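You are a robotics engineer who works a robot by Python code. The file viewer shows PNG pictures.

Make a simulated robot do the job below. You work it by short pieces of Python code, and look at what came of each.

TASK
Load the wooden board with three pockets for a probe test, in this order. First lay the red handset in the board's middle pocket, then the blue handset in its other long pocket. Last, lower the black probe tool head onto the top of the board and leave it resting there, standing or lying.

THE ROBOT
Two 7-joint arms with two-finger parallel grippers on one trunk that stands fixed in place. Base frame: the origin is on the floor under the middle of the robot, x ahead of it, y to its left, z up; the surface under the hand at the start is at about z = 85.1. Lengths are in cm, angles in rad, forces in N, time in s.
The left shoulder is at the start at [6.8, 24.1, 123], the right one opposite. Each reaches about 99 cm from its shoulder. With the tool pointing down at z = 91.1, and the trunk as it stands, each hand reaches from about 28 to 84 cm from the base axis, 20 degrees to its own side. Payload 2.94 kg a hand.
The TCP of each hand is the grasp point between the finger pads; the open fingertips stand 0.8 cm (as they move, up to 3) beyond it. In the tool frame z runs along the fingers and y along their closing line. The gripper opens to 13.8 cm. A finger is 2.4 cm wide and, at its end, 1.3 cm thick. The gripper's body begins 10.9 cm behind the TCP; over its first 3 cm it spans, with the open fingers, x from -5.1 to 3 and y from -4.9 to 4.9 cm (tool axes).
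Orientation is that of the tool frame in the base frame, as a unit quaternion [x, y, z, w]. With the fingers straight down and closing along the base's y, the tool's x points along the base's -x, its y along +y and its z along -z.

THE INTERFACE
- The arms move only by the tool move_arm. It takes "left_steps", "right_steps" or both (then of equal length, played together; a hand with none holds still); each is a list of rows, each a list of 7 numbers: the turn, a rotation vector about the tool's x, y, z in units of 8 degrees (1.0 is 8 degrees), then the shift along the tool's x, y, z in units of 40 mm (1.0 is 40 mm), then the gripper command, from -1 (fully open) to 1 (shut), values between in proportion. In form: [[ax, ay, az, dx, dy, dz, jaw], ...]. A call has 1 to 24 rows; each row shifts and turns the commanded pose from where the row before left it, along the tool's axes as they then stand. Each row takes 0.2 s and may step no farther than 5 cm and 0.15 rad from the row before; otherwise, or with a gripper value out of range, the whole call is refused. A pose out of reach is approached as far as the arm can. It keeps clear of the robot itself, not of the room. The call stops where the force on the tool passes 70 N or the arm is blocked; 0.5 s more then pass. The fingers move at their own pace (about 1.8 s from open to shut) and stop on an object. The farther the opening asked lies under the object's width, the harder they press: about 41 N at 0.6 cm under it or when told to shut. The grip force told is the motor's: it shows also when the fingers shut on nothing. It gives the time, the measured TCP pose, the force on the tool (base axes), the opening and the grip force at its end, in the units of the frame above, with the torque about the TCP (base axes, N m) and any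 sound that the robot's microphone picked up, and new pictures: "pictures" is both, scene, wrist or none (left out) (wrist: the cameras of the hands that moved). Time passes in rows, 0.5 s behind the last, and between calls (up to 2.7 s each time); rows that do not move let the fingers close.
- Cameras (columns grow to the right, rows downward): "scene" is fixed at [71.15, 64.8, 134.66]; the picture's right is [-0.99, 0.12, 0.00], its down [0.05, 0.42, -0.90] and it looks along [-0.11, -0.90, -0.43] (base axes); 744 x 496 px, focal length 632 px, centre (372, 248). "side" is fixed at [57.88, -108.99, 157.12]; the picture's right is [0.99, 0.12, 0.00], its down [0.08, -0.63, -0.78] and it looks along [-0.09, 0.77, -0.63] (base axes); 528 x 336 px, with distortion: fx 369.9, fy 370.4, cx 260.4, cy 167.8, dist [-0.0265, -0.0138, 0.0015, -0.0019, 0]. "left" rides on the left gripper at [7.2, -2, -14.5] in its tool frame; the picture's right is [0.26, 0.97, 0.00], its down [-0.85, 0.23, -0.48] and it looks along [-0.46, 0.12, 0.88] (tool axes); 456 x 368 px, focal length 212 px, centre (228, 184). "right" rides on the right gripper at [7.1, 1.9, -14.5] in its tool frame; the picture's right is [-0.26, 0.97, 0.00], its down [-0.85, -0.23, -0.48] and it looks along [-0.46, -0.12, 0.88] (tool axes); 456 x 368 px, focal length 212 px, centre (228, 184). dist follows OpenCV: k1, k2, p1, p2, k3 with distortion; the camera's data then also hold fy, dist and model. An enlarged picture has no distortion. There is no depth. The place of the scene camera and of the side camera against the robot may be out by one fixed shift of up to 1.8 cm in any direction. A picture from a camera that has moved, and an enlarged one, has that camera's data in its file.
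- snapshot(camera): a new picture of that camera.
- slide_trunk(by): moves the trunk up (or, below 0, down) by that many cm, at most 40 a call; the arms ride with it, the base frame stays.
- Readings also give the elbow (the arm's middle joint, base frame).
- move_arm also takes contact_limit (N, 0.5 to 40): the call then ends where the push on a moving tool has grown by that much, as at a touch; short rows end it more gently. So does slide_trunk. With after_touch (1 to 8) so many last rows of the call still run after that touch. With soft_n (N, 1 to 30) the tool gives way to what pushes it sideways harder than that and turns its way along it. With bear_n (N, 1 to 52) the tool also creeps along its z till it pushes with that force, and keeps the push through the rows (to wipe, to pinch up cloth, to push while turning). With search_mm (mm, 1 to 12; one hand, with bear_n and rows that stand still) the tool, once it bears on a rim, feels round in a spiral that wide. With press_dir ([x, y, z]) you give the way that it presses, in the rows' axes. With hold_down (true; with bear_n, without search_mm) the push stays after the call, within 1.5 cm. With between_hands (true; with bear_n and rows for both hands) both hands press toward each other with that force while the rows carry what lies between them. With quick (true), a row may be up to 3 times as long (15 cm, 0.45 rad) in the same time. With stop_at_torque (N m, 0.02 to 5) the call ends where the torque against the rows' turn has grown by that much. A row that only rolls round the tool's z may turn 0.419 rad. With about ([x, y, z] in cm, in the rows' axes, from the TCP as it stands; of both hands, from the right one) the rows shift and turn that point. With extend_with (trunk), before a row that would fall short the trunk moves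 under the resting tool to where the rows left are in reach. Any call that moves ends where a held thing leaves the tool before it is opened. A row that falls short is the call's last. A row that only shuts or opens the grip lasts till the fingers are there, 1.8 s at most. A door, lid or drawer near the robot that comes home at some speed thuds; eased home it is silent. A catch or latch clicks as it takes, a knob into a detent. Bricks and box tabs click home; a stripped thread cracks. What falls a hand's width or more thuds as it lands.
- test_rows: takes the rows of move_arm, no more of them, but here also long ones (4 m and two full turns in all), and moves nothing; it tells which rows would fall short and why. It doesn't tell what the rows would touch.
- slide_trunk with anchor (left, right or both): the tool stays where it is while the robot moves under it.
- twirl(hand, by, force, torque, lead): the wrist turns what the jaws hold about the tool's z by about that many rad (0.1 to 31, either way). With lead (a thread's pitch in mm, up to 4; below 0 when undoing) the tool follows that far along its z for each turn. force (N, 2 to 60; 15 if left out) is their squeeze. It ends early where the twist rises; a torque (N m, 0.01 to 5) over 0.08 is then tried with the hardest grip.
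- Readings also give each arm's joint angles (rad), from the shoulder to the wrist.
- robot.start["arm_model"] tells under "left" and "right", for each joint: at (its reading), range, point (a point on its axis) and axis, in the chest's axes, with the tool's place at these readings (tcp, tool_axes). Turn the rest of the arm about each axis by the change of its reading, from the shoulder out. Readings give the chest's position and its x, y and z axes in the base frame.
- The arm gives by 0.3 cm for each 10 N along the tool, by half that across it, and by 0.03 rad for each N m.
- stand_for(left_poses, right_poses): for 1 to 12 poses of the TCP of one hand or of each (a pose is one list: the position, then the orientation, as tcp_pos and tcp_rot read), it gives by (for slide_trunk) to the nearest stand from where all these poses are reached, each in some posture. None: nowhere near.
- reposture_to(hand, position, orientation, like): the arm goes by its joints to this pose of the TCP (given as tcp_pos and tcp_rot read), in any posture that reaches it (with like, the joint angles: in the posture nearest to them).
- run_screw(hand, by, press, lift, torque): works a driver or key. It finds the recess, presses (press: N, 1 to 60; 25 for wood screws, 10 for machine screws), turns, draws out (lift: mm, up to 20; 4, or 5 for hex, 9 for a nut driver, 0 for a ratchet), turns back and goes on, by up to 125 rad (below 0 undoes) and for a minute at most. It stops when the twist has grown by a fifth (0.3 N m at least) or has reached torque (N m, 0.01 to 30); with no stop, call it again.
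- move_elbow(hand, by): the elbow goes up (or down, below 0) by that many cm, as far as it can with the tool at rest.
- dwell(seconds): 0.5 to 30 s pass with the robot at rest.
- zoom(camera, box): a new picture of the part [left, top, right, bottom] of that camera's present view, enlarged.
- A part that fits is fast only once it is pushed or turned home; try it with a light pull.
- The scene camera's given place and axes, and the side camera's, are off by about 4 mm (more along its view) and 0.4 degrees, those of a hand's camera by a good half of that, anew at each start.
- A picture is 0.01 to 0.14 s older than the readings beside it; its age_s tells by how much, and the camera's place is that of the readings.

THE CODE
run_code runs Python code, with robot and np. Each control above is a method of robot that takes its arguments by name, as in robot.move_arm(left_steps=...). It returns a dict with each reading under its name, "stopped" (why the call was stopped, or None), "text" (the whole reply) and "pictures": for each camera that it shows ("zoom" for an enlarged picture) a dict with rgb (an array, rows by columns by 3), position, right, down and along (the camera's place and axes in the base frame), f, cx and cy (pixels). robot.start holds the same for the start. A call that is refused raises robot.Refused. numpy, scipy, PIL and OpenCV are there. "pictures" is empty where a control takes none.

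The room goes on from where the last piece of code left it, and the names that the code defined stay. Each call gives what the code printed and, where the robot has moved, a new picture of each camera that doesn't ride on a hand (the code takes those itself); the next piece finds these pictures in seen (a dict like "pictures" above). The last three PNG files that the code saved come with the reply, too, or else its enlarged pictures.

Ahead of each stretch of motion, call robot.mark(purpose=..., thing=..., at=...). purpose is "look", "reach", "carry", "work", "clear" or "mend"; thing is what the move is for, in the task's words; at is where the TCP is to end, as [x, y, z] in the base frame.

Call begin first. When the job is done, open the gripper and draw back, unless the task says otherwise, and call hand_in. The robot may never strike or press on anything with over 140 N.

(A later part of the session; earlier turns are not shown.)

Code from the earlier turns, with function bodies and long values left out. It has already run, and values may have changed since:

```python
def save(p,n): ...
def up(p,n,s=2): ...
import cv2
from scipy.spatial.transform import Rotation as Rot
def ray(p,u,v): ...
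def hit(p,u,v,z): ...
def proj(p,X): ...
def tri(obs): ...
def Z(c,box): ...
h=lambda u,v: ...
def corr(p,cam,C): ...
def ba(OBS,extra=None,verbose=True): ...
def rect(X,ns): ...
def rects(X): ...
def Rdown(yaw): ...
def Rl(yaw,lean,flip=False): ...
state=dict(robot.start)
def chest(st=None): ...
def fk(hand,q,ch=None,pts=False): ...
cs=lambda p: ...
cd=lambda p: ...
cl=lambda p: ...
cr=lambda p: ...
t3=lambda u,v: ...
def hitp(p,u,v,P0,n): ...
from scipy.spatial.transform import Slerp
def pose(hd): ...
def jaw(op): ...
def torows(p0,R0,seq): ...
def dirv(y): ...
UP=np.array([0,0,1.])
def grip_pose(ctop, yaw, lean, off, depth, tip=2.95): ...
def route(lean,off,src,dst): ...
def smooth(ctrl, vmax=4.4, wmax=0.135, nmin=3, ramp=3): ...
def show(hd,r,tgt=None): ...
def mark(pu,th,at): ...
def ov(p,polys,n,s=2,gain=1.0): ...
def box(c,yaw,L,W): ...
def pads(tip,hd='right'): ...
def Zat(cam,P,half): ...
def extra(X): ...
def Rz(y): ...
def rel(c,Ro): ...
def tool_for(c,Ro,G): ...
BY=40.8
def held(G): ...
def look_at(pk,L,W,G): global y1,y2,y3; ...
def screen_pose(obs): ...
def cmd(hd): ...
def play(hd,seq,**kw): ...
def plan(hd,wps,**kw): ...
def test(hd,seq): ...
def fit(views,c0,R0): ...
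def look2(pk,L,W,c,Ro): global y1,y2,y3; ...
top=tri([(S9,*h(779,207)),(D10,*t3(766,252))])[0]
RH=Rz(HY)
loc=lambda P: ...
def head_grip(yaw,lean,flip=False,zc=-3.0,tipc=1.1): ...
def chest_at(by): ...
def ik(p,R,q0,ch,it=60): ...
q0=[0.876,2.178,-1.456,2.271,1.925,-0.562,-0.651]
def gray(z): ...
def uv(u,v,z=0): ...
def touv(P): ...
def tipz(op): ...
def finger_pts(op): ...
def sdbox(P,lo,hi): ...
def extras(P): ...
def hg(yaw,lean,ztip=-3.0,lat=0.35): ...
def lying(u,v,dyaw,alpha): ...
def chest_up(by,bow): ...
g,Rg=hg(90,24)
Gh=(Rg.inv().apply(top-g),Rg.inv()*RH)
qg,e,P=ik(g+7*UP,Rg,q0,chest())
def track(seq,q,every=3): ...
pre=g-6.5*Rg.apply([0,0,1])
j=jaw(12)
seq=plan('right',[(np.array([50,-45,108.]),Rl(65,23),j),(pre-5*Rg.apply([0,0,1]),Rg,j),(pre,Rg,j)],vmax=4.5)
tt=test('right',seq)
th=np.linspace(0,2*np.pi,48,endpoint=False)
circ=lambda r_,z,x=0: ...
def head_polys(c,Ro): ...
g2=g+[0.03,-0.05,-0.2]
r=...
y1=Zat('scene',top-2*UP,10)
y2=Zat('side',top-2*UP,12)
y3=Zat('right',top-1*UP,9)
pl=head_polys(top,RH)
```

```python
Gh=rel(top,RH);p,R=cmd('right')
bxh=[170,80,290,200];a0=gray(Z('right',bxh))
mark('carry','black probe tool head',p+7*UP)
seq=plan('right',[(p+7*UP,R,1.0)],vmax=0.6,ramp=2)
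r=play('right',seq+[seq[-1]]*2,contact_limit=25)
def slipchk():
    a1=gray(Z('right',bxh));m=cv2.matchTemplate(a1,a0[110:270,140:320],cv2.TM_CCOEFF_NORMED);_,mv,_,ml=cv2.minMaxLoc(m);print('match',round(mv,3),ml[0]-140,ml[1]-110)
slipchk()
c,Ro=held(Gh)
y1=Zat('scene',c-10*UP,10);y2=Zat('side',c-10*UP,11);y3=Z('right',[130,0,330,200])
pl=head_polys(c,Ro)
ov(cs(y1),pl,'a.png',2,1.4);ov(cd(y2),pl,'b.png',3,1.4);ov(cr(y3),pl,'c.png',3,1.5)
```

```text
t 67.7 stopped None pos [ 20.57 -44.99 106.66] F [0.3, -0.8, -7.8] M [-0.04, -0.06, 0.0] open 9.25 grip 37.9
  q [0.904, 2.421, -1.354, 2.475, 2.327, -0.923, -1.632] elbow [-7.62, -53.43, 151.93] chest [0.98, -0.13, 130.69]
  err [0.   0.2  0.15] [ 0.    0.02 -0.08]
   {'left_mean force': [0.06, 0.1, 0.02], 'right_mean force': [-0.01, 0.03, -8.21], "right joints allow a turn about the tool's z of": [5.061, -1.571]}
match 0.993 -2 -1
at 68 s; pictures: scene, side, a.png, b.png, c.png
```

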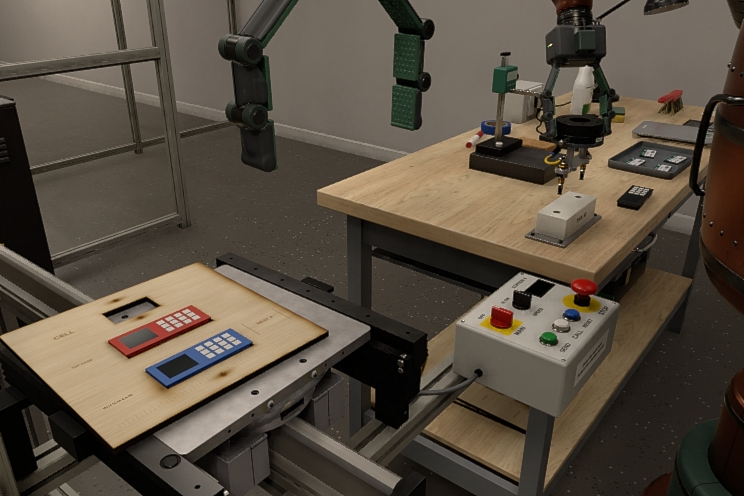

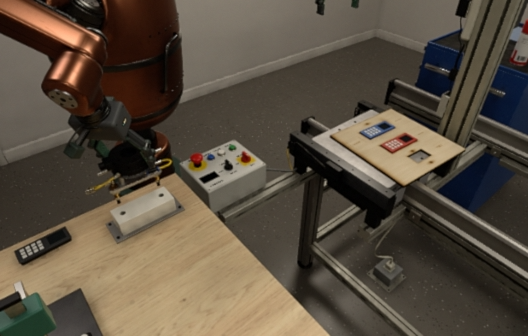

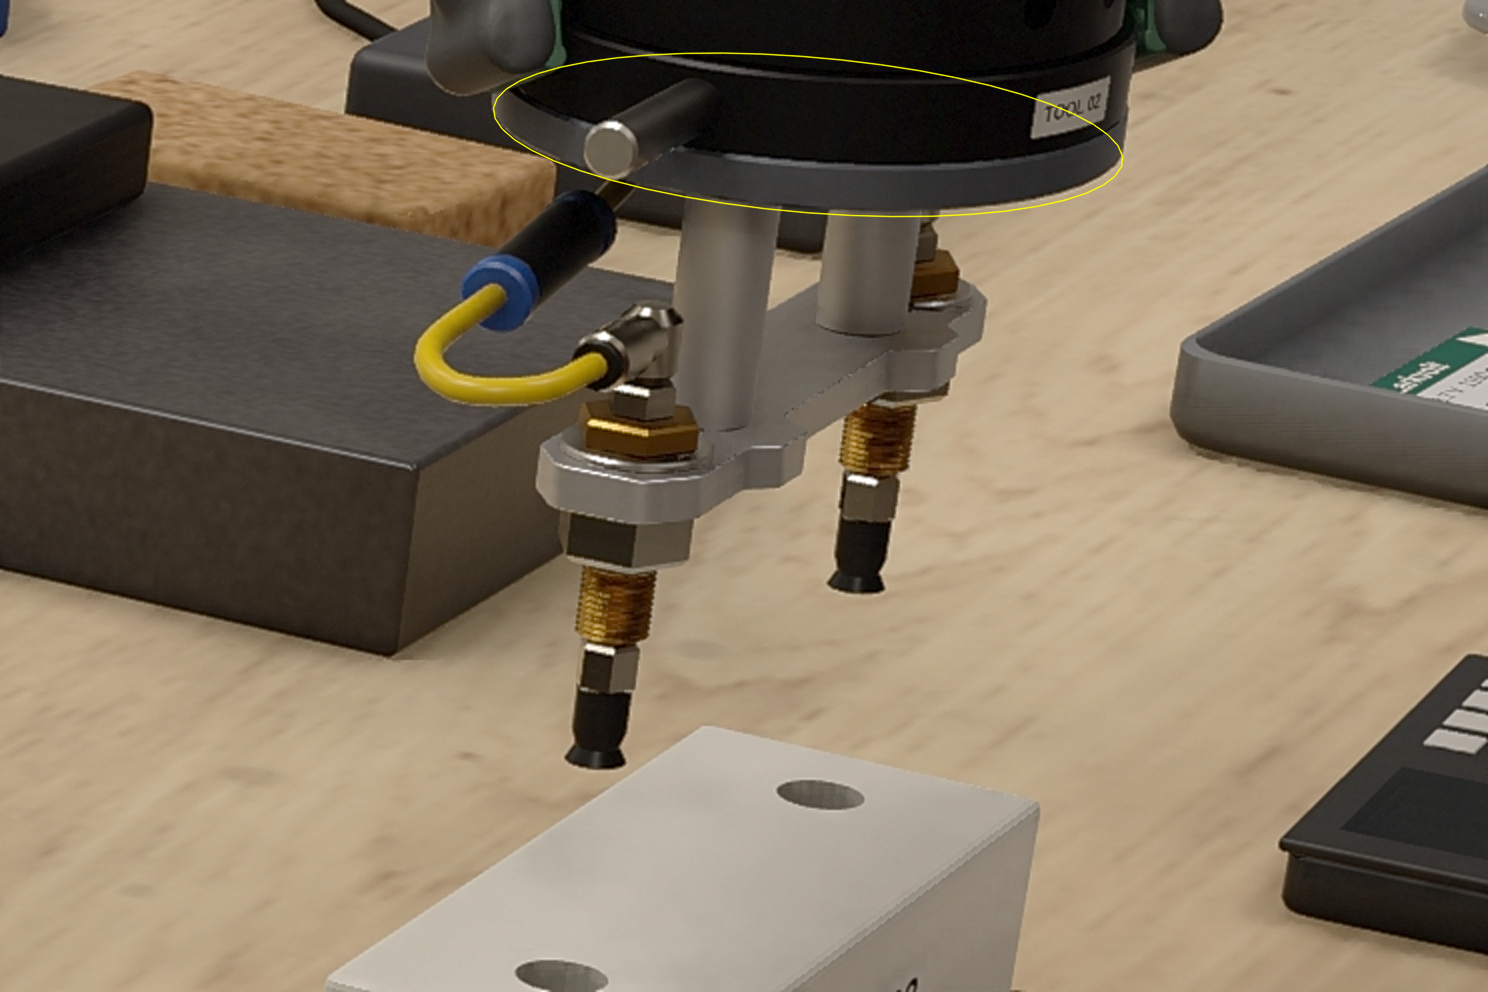

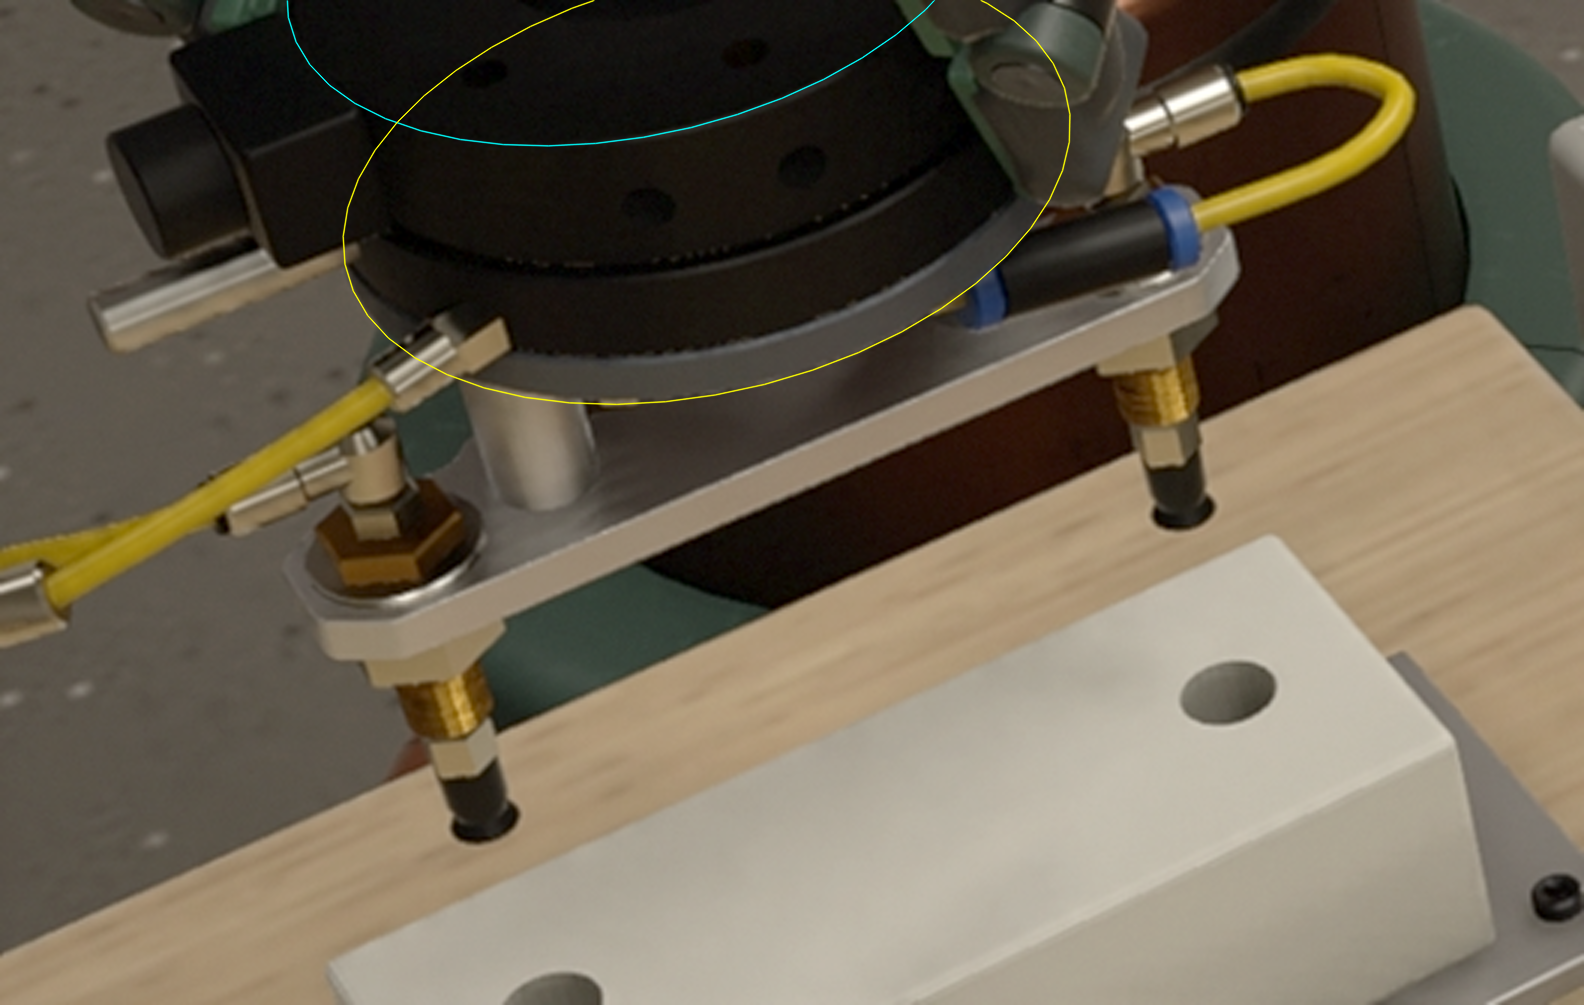

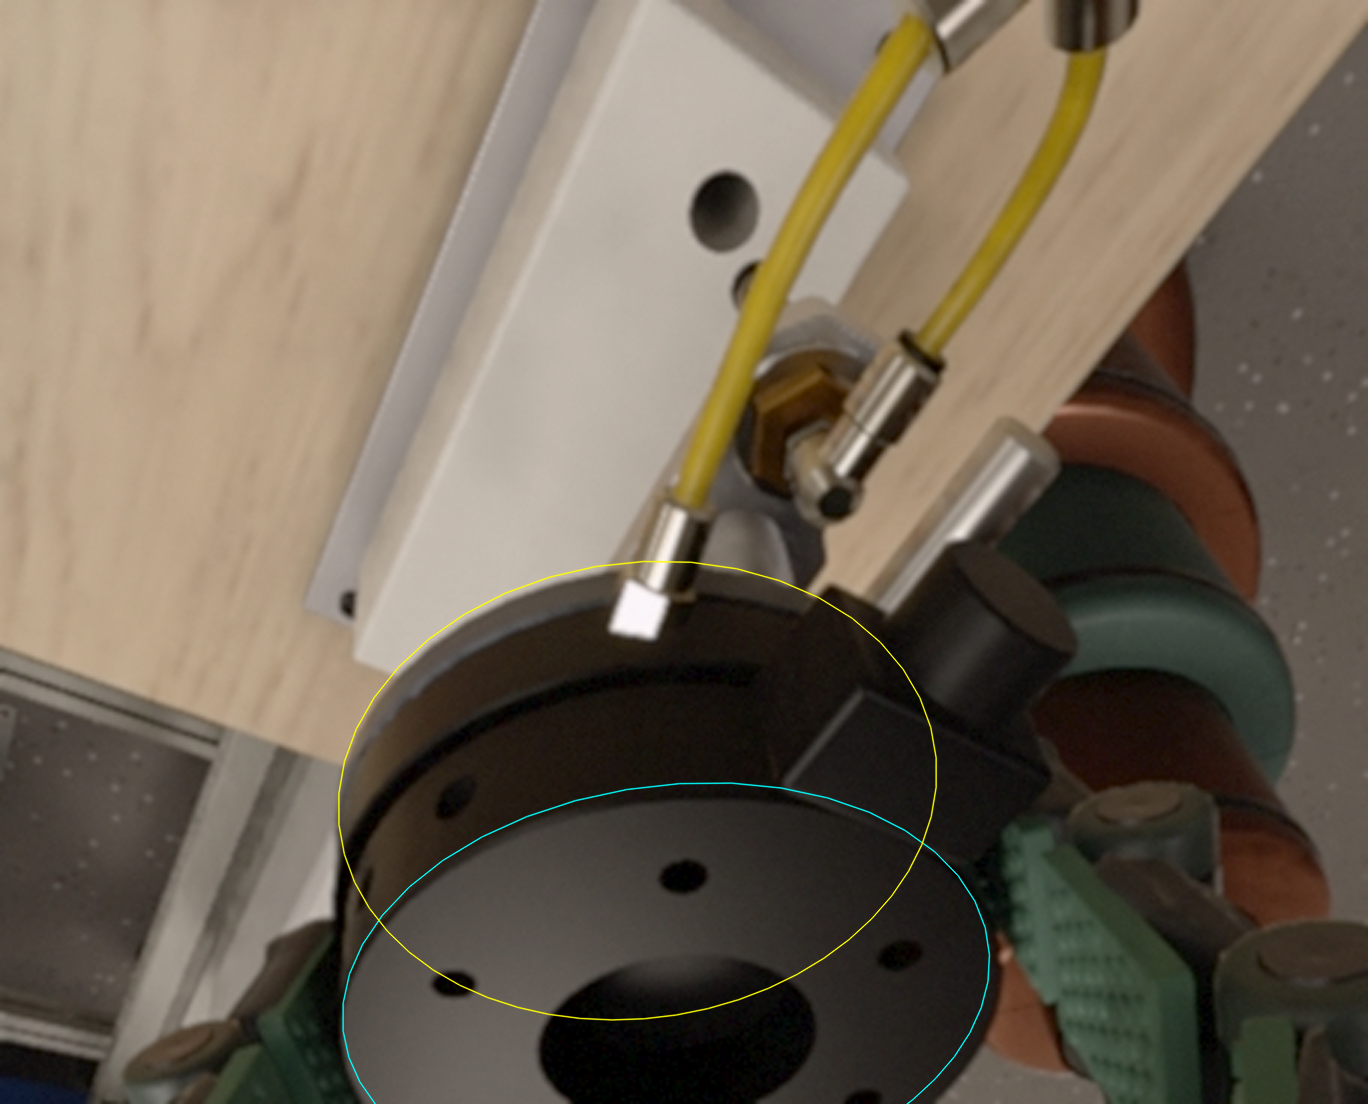

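```python
c=c+[0,0,0.08]
for a,b in [((595,759),(1183,511)),((856,584),(485,820))]:
    Xp,e=tri([(cs(y1),*h(*a)),(cd(y2),*t3(*b))]);print(Ro.inv().apply(Xp-c).round(2),e)
ZT=-13.0;ALP=np.degrees(np.arctan2(4.7-0.43,-4-ZT));print('alpha',ALP)
HP=np.vstack([circ(4.7,-4),circ(4.7,-3.3),circ(4.62,-2),circ(4.4,0)]+[circ(r_,z,x) for x in(5.2,-5.2) for r_,z in((.43,ZT),(.4,-12.5),(.4,-12),(.45,-11.5),(.55,-11),(.55,-10.3),(1,-9.7),(1.4,-8.8))])
def sd2(P,lo,hi): return sdbox(P[:,:2],lo,hi)
FP=finger_pts(9.3);FP2=finger_pts(12)
res=[]
for dy in range(-30,31,5):
    best=None
    for u in np.arange(2.5,10,0.25):
        for v in np.arange(10,27,0.25):
            c_,Ro_=lying(u,v,dy,ALP)
            K=touv(c_+Ro_.apply([[5.2,.43,ZT],[-5.2,.43,ZT],[0,4.7,-4]]))
            m=np.min([-sd2(K,(0,0),(30.1,30.05)),sd2(K,(11.7,21.9),(18.5,25.8)),sd2(K,(8.9,13.2),(21.3,18.45)),sd2(K,(8.8,4.4),(21.2,9.4))],axis=0)
            s=min(m[0],m[1]-0.5,m[2]-2)
            if s<0.3 or(best and s<best[0]): continue
            Q=touv(c_+Ro_.apply(HP));hc=min(sdbox(Q,(8.95,13.3,-1),(21.4,18.3,0.5)).min(),sdbox(Q,(8.8,4.4,-1),(21.2,9.4,0.5)).min())
            s=min(s,hc+0.3)
            if best is None or s>best[0]: best=(round(s,2),dy,u,v,m.round(1),round(hc,2),K[:,:2].round(1).tolist())
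    print(best)
c_,Ro_=lying(5,17,0,ALP);d,Rd=tool_for(c_,Ro_,Gh)
print(Rd.as_matrix().round(2))
for op in (9.3,10,11,12):
    Q=touv(d+Rd.apply(finger_pts(op)));print(op,Q[Q[:,2].argmin()].round(2))
print('body',touv(d+Rd.apply([[x,y,z] for x in(-6,3.5) for y in(-5,5) for z in(-10.9,-17)]))[:,2].min())
```

```text
[  5.16   0.   -12.98] [0.01, 0.01]
[ -5.35   0.03 -12.88] [0.0, 0.0]
alpha 25.381741287790412
(np.float64(0.7), -30, np.float64(3.0), np.float64(12.75), array([1.5, 1.4, 3. ]), np.float64(0.4), [[11.2, 20.4], [1.4, 23.9], [3.0, 12.8]])
(np.float64(0.7), -25, np.float64(2.75), np.float64(13.5), array([1.5, 2.1, 2.8]), np.float64(0.4), [[11.6, 20.5], [2.1, 24.7], [2.8, 13.5]])
(np.float64(0.7), -20, np.float64(6.0), np.float64(15.0), array([0.7, 3.8, 2.9]), np.float64(0.4), [[15.4, 21.2], [6.3, 26.2], [6.0, 15.0]])
(np.float64(0.71), -15, np.float64(2.75), np.float64(15.75), array([0.8, 3.1, 2.7]), np.float64(0.41), [[12.7, 21.1], [4.0, 26.9], [2.7, 15.7]])
(np.float64(0.72), -10, np.float64(2.75), np.float64(16.75), array([0.7, 2.3, 2.8]), np.float64(0.42), [[13.1, 21.2], [5.0, 27.8], [2.8, 16.8]])
(np.float64(0.72), -5, np.float64(6.0), np.float64(17.5), array([0.9, 1.8, 2.9]), np.float64(0.42), [[16.7, 21.0], [9.2, 28.3], [6.0, 17.5]])
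(np.float64(0.72), 0, np.float64(6.0), np.float64(18.25), array([1.1, 1.4, 2.9]), np.float64(0.42), [[16.9, 20.8], [10.1, 28.7], [6.0, 18.2]])
(np.float64(0.77), 5, np.float64(3.0), np.float64(10.75), array([0.8, 2.5, 3. ]), np.float64(0.47), [[14.1, 12.4], [8.0, 20.8], [3.0, 10.8]])
(np.float64(0.84), 10, np.float64(3.0), np.float64(11.5), array([1.1, 2.6, 3. ]), np.float64(0.54), [[14.2, 12.1], [8.9, 21.1], [3.0, 11.5]])
(np.float64(0.97), 15, np.float64(3.5), np.float64(12.5), array([1. , 1.5, 3.5]), np.float64(0.67), [[14.7, 12.2], [10.2, 21.5], [3.5, 12.5]])
(np.float64(0.83), 20, np.float64(3.0), np.float64(13.0), array([1.5, 1.3, 3. ]), np.float64(0.6), [[14.2, 11.7], [10.5, 21.4], [3.0, 13.0]])
(np.float64(0.73), 25, np.float64(3.0), np.float64(13.0), array([1.3, 1.3, 3. ]), np.float64(0.43), [[14.0, 10.7], [11.2, 20.7], [3.0, 13.0]])
(np.float64(0.69), 30, np.float64(2.75), np.float64(13.5), array([0.9, 1.4, 2.8]), np.float64(0.39), [[13.5, 10.3], [11.6, 20.5], [2.8, 13.5]])
[[ 0.64 -0.3   0.7 ]
 [-0.65 -0.71  0.29]
 [ 0.41 -0.64 -0.65]]
9.3 [ 1.75 18.27  0.06]
10 [ 1.39 18.35 -0.05]
11 [ 0.84 18.45 -0.19]
12 [ 0.24 18.53 -0.28]
body 7.4071735089350454
at 68 s; pictures: none, as the robot has not moved
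```

```python
for uv_ in [(803,440),(783,448),(748,447),(957,345),(940,350),(900,350)]: print(Ro.inv().apply(hit(cs(y1),*h(*uv_),c[2]-8.05)-c).round(2))
HP2=np.vstack([HP]+[circ(0.8,-8.8,x)+[0,1.3,0] for x in(3,-3)])
for dy in range(-12,13,3):
    best=None
    for u in np.arange(3,7,0.2):
        for v in np.arange(15,21,0.1):
            c_,Ro_=lying(u,v,dy,ALP)
            K=touv(c_+Ro_.apply([[5.25,.43,ZT],[-5.25,.43,ZT],[0,4.7,-4]]))
            m=np.min([-sd2(K,(0,0),(30.1,30.05)),sd2(K,(11.7,21.9),(18.5,25.8)),sd2(K,(8.9,13.2),(21.3,18.45))],axis=0)
            s=min(m[0],m[1]-0.4,m[2]-2.5)
            if s<0.3 or(best and s<best[0]): continue
            Q=touv(c_+Ro_.apply(HP2));hc=sdbox(Q,(8.95,13.3,-1),(21.4,18.3,0.5)).min()
            s=min(s,2*hc)
            if best is None or s>best[0]: best=(round(s,2),dy,round(u,1),round(v,1),m.round(1),round(hc,2),K[:,:2].round(1).tolist())
    print(best)
```

```text
[ 2.77  1.67 -8.05]
[ 3.35  1.59 -8.05]
[ 3.65  1.15 -8.05]
[-3.61  1.65 -8.05]
[-3.18  1.54 -8.05]
[-2.77  1.05 -8.05]
(np.float64(0.72), -12, np.float64(3.4), np.float64(16.4), array([0.7, 2.5, 3.4]), np.float64(0.36), [[13.6, 21.2], [5.2, 27.5], [3.4, 16.4]])
(np.float64(0.85), -9, np.float64(3.4), np.float64(16.8), array([0.9, 2.3, 3.4]), np.float64(0.42), [[13.8, 21.0], [5.8, 27.8], [3.4, 16.8]])
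(np.float64(0.85), -6, np.float64(3.4), np.float64(17.2), array([1. , 2. , 3.4]), np.float64(0.42), [[14.0, 20.9], [6.4, 28.1], [3.4, 17.2]])
(np.float64(0.85), -3, np.float64(3.4), np.float64(17.6), array([1.2, 1.8, 3.4]), np.float64(0.42), [[14.2, 20.7], [7.0, 28.3], [3.4, 17.6]])
(np.float64(0.85), 0, np.float64(3.4), np.float64(18.1), array([1.3, 1.5, 3.4]), np.float64(0.42), [[14.4, 20.6], [7.5, 28.6], [3.4, 18.1]])
(np.float64(0.85), 3, np.float64(3.4), np.float64(18.5), array([1.4, 1.3, 3.4]), np.float64(0.42), [[14.5, 20.5], [8.1, 28.8], [3.4, 18.5]])
(np.float64(0.81), 6, np.float64(5.6), np.float64(18.8), array([1.7, 1.3, 3.3]), np.float64(0.41), [[16.8, 20.2], [10.8, 28.8], [5.6, 18.8]])
(np.float64(0.8), 9, np.float64(3.4), np.float64(19.0), array([1.3, 1.3, 3.4]), np.float64(0.4), [[14.6, 19.8], [9.1, 28.7], [3.4, 19.0]])
(np.float64(0.77), 12, np.float64(5.6), np.float64(19.4), array([1.1, 1.3, 3.4]), np.float64(0.39), [[16.9, 19.6], [11.8, 28.8], [5.6, 19.4]])
at 68 s; pictures: none, as the robot has not moved
```

```python
cT,RT=lying(5,17.85,0,ALP);d,Rd=tool_for(cT,RT,Gh);p,R=cmd('right')
sl=Slerp([0,1],Rot.concatenate([R,Rd]))
hov=d+2.0*UP
seq=plan('right',[(p+[16,-1,0.5],sl(0.12),1.),(np.array([60,-30,105.]),sl(0.75),1.),(hov+[-2,-1,5],Rd,1.),(hov,Rd,1.)],vmax=3.6,wmax=0.1,ramp=4)
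print(len(seq),test('right',seq[-22:]+[(d,Rd,1),(d-8*Rd.apply([0,0,1]),Rd,1)]))
track(seq,state['right_joint angles'],2)
print([round((s[0]+s[1].apply(Gh[0]+Gh[1].apply(HP)))[:,2].min(),1) for s in seq])
```

```text
26 every row is in reach
    0 [ 0.94  2.4  -1.38  2.46  2.3  -0.93 -1.61] 0.0 elb [ -7. -54. 151.] wr [ 21. -56. 130.]
    2 [ 1.    2.31 -1.37  2.42  2.25 -0.94 -1.54] 0.0 elb [ -6. -56. 150.] wr [ 25. -55. 130.]
    4 [ 1.04  2.16 -1.32  2.35  2.17 -0.95 -1.43] 0.0 elb [ -1. -58. 147.] wr [ 30. -54. 130.]
    6 [ 1.05  2.01 -1.26  2.28  2.07 -0.95 -1.33] 0.0 elb [  4. -60. 145.] wr [ 36. -52. 130.]
    8 [ 1.03  1.94 -1.23  2.31  1.88 -0.85 -1.29] 0.0 elb [  6. -60. 143.] wr [ 38. -49. 130.]
    10 [ 1.    1.84 -1.2   2.33  1.61 -0.78 -1.2 ] 0.0 elb [  9. -61. 141.] wr [ 40. -46. 129.]
    12 [ 0.97  1.69 -1.18  2.31  1.3  -0.75 -1.09] 0.0 elb [ 13. -61. 138.] wr [ 42. -42. 128.]
    14 [ 0.94  1.54 -1.17  2.24  1.03 -0.75 -1.05] 0.0 elb [ 18. -60. 134.] wr [ 45. -38. 126.]
    16 [ 0.96  1.37 -1.17  2.12  0.9  -0.78 -1.08] 0.0 elb [ 22. -58. 130.] wr [ 49. -35. 124.]
    18 [ 1.01  1.2  -1.18  1.95  0.83 -0.78 -1.14] 0.0 elb [ 27. -55. 127.] wr [ 54. -31. 123.]
    20 [ 1.05  1.03 -1.2   1.75  0.76 -0.73 -1.23] 0.0 elb [ 31. -51. 124.] wr [ 59. -28. 121.]
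    22 [ 1.08  0.87 -1.23  1.52  0.73 -0.65 -1.32] 0.0 elb [ 34. -46. 122.] wr [ 63. -25. 118.]
    24 [ 1.09  0.77 -1.24  1.37  0.74 -0.6  -1.36] 0.0 elb [ 36. -43. 121.] wr [ 66. -24. 115.]
    25 [ 1.08  0.75 -1.24  1.34  0.74 -0.59 -1.37] 0.0 elb [ 36. -42. 120.] wr [ 66. -24. 115.]
[np.float64(94.3), np.float64(94.3), np.float64(94.3), np.float64(94.3), np.float64(94.3), np.float64(94.2), np.float64(94.1), np.float64(94.1), np.float64(94.1), np.float64(94.2), np.float64(94.3), np.float64(94.5), np.float64(94.8), np.float64(95.2), np.float64(95.6), np.float64(96.0), np.float64(96.1), np.float64(96.2), np.float64(96.3), np.float64(96.4), np.float64(96.4), np.float64(96.3), np.float64(95.1), np.float64(93.7), np.float64(92.5), np.float64(91.8)]
at 68 s; pictures: scene, side
```

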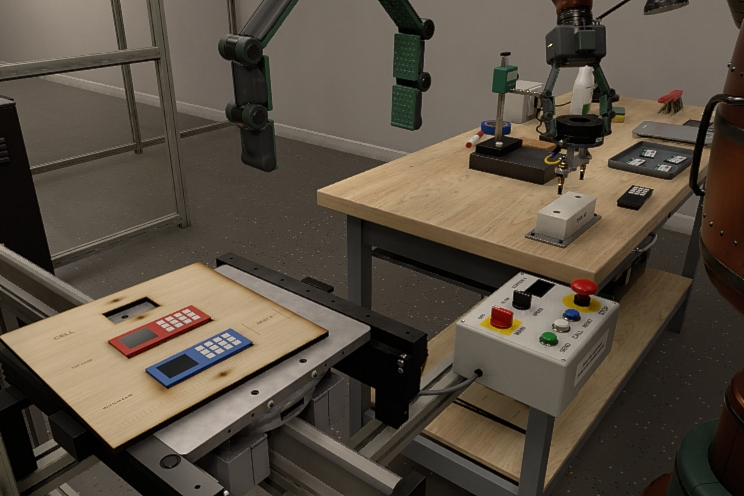

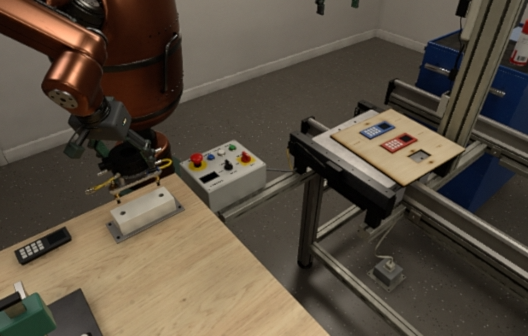

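```python
hov=d+5.5*UP
seq=plan('right',[(p+[16,-2,0.5],sl(0.13),1.),(np.array([58,-33,107.5]),sl(0.62),1.),(hov+[-4,-2,4],sl(0.97),1.),(hov,Rd,1.)],vmax=3.7,wmax=0.1,ramp=4)
tt=test('right',seq[-23:]+[(d,Rd,1)]);print(len(seq),tt,d)
assert 'every row' in tt
mark('carry','black probe tool head',d);r=play('right',seq)
slipchk()
def look_head():
    global y1,y2,y3
    c,Ro=held(Gh);m=c+Ro.apply([0,0,-6])
    y1=Zat('scene',m-1*UP,14);y2=Zat('side',m-1*UP,14);y3=Zat('left',m,13)
    pl=head_polys(c,Ro)+[c+Ro.apply(circ(.43,ZT,x)) for x in(5.25,-5.25)]
    ov(cs(y1),pl,'a.png',2,1.6);ov(cd(y2),pl,'b.png',3,1.6);ov(cl(y3),pl,'c.png',3,1.6)
look_head()
```

```text
24 every row is in reach [ 84.11453188 -16.36977071  95.78658038]
t 73.5 stopped None pos [ 84.04 -16.35 101.47] F [0.0, 0.1, -8.0] M [0.03, 0.19, 0.01] open 9.25 grip 38.3
  q [1.138, 0.801, -1.239, 1.408, 0.801, -0.646, -1.374] elbow [36.18, -43.13, 122.31] chest [1.06, -0.01, 130.52]
  err [-0.07  0.02  0.18] [-0.05  0.38 -0.12]
   {"right joints allow a turn about the tool's z of": [6.283, -4.189]}
match 0.089 -140 23
at 74 s; pictures: scene, side, a.png, b.png, c.png
```

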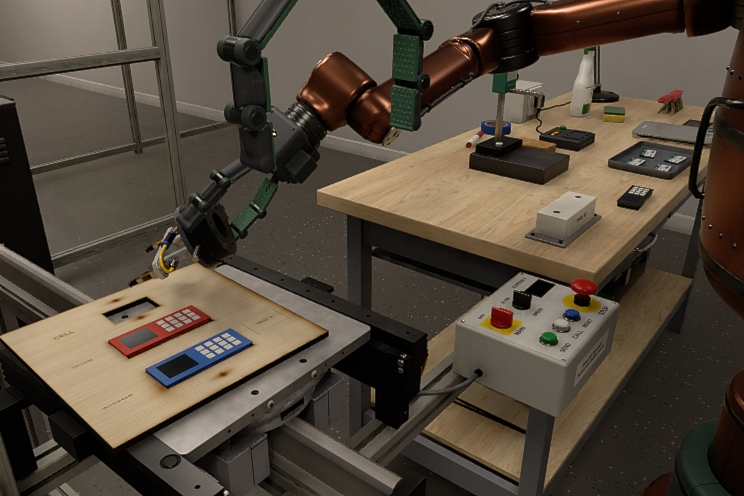

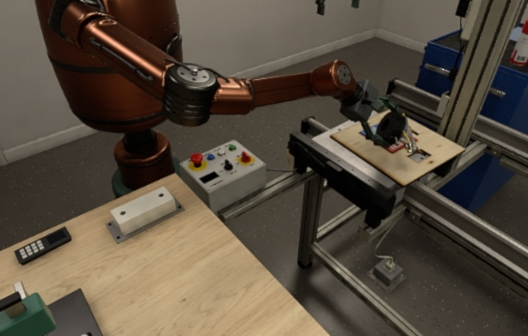

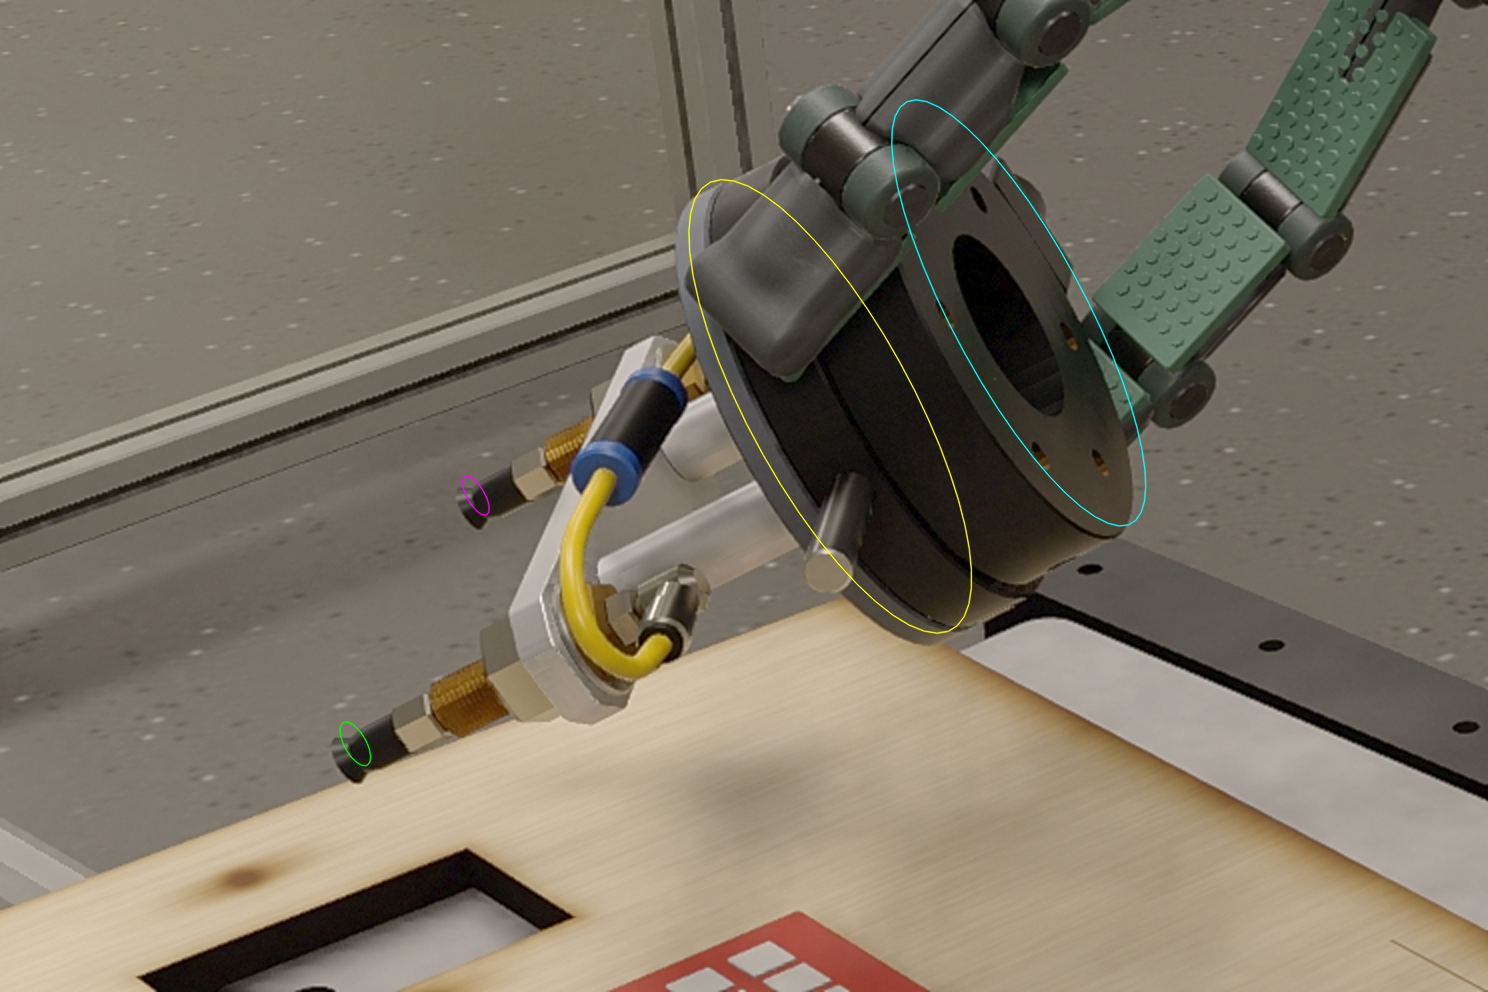

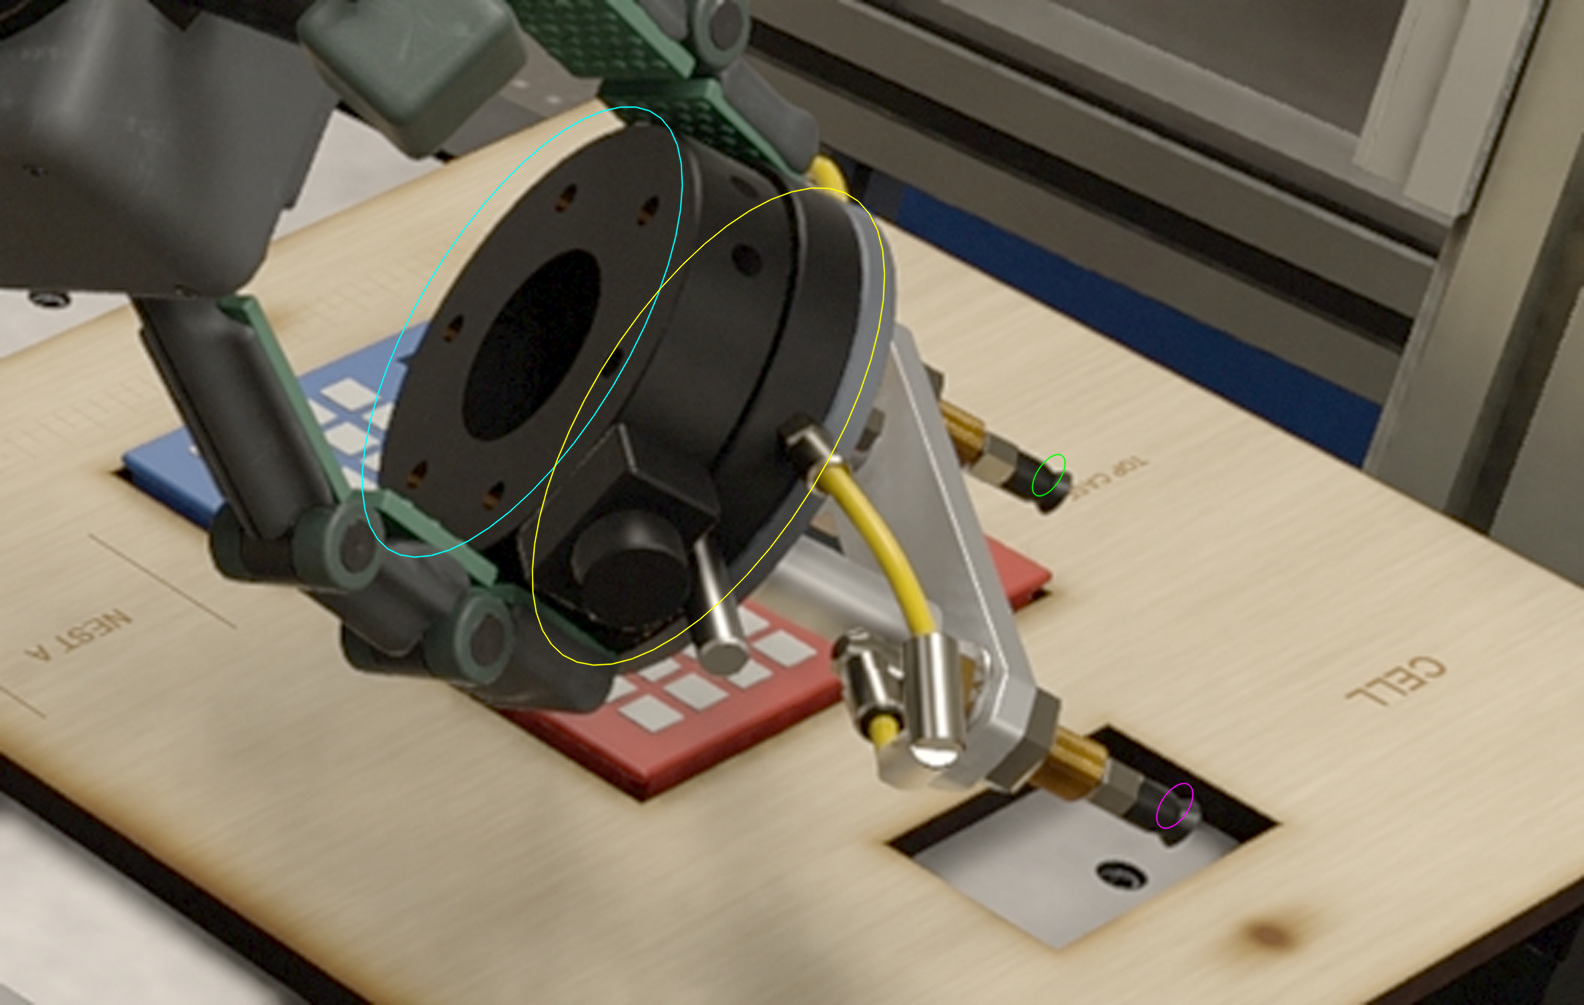

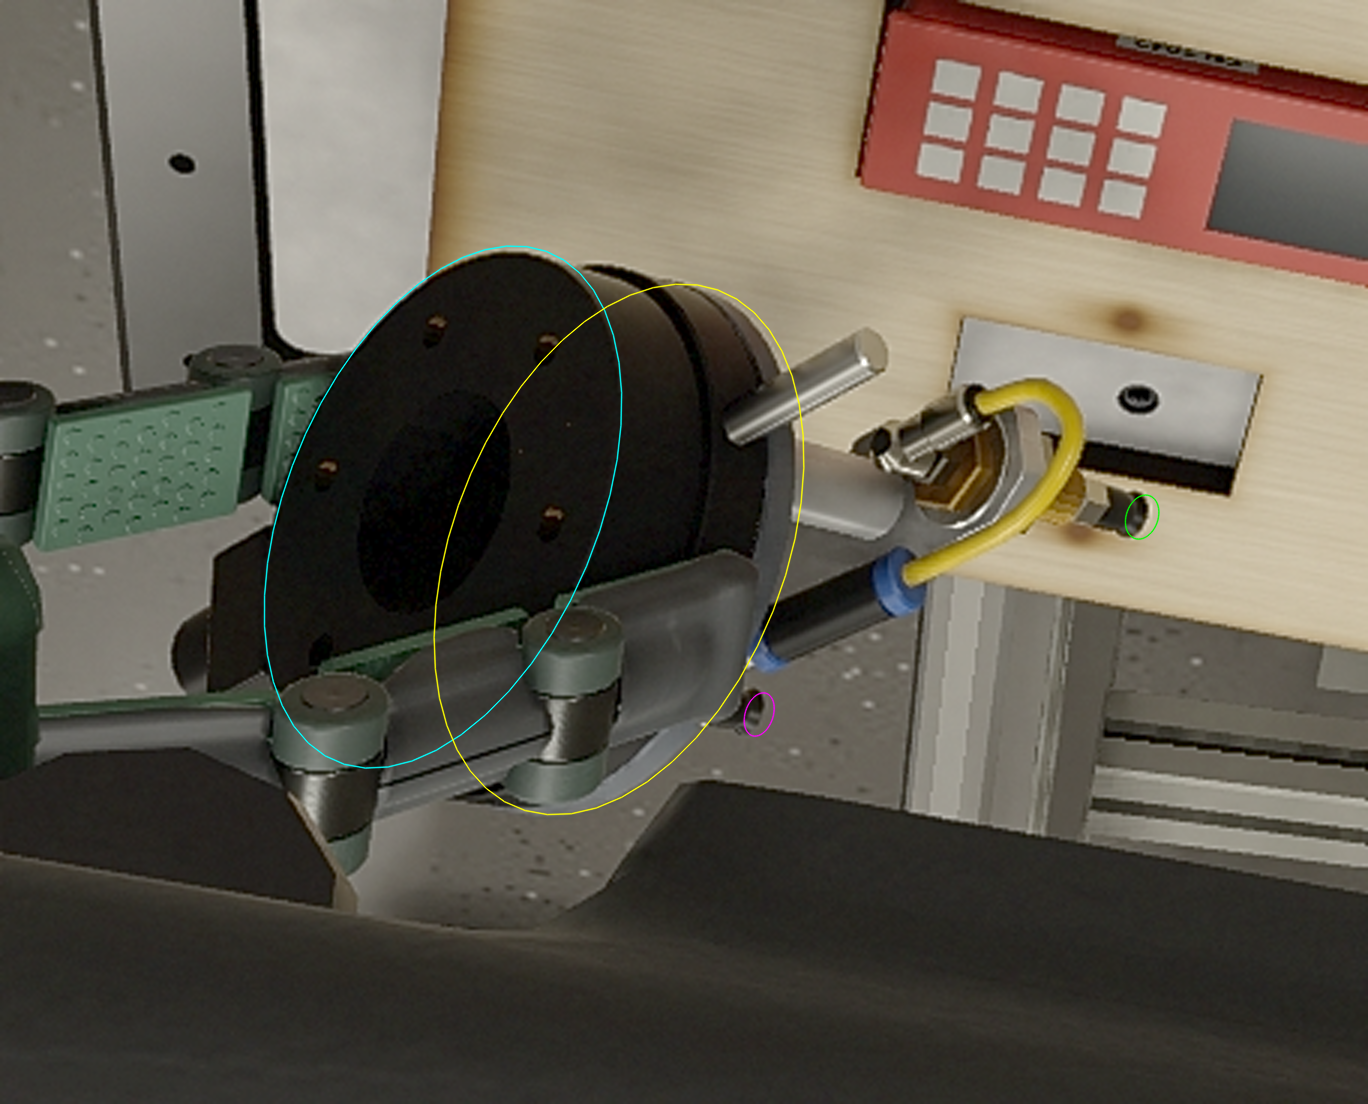

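```python
pts={'tip+':([5.25,0,ZT],(349,760),(1054,491)),'tip-':([-5.25,0,ZT],(472,509),(1181,823)),'top':([0,0,0],(1008,325),(532,345))}
W=[];M=[]
for k,(m,a,b) in pts.items():
    Xp,e=tri([(cs(y1),*h(*a)),(cd(y2),*t3(*b))]);W.append(Xp);M.append(m);print(k,touv(Xp).round(2),e,'target',touv(cT+RT.apply(m)).round(2))
W=np.array(W);M=np.array(M,float)
Ra,_=Rot.align_vectors(W-W.mean(0),M-M.mean(0));ca=W.mean(0)-Ra.apply(M.mean(0))
print('res',(ca+Ra.apply(M)-W).round(2));print('rot err',np.degrees((Ra*RT.inv()).as_rotvec()).round(2))
print(touv(ca+Ra.apply([[5.25,.43,ZT],[-5.25,.43,ZT],[0,4.7,-4]])).round(2))
```

```text
tip+ [16.14 20.58  5.66] [0.01, 0.01] target [16.11 20.51  0.39]
tip- [ 9.22 28.54  5.69] [0.02, 0.02] target [ 9.25 28.45  0.39]
top [ 3.96 16.95 11.41] [0.01, 0.01] target [ 3.79 16.81  5.96]
res [[ 0.02 -0.02 -0.01]
 [ 0.02  0.03 -0.01]
 [-0.05 -0.    0.02]]
rot err [-0.17  0.97 -0.23]
[[16.   20.49  5.26]
 [ 9.11 28.41  5.29]
 [ 5.04 17.91  5.45]]
at 74 s; pictures: none, as the robot has not moved
```

```python
p,R=cmd('right');K=ca+Ra.apply([0,4.7,-4]);dR=Rot.from_rotvec(np.radians([0.17,-0.7,0]))
p1=K+dR.apply(p-K)-0.1*dirv(BY-90);R1=dR*R
zs=[0.5,1,1.5,2,2.5,3,3.5,4,4.45,4.8,5.05,5.2,5.3,5.38,5.46,5.54,5.62,5.7]
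s_=Slerp([0,1],Rot.concatenate([R,R1]))
seq=[(p+(p1-p)*min(1,z/3)-z*UP,s_(min(1,z/3)),1.) for z in zs]
r=play('right',seq,contact_limit=5)
look_head()
```

```text
t 77.3 stopped None pos [ 83.9  -16.28  96.11] F [-0.3, -1.0, -5.0] M [0.03, -0.01, -0.04] open 9.25 grip 38.0
  q [1.052, 0.738, -1.237, 1.326, 0.679, -0.56, -1.339] elbow [35.8, -41.87, 118.66] chest [1.02, -0.0, 130.52]
  err [-0.08  0.03  0.53] [ 0.04 -0.11 -0.01]
   {"right joints allow a turn about the tool's z of": [6.283, -4.189]}
at 77 s; pictures: scene, side, a.png, b.png, c.png
```

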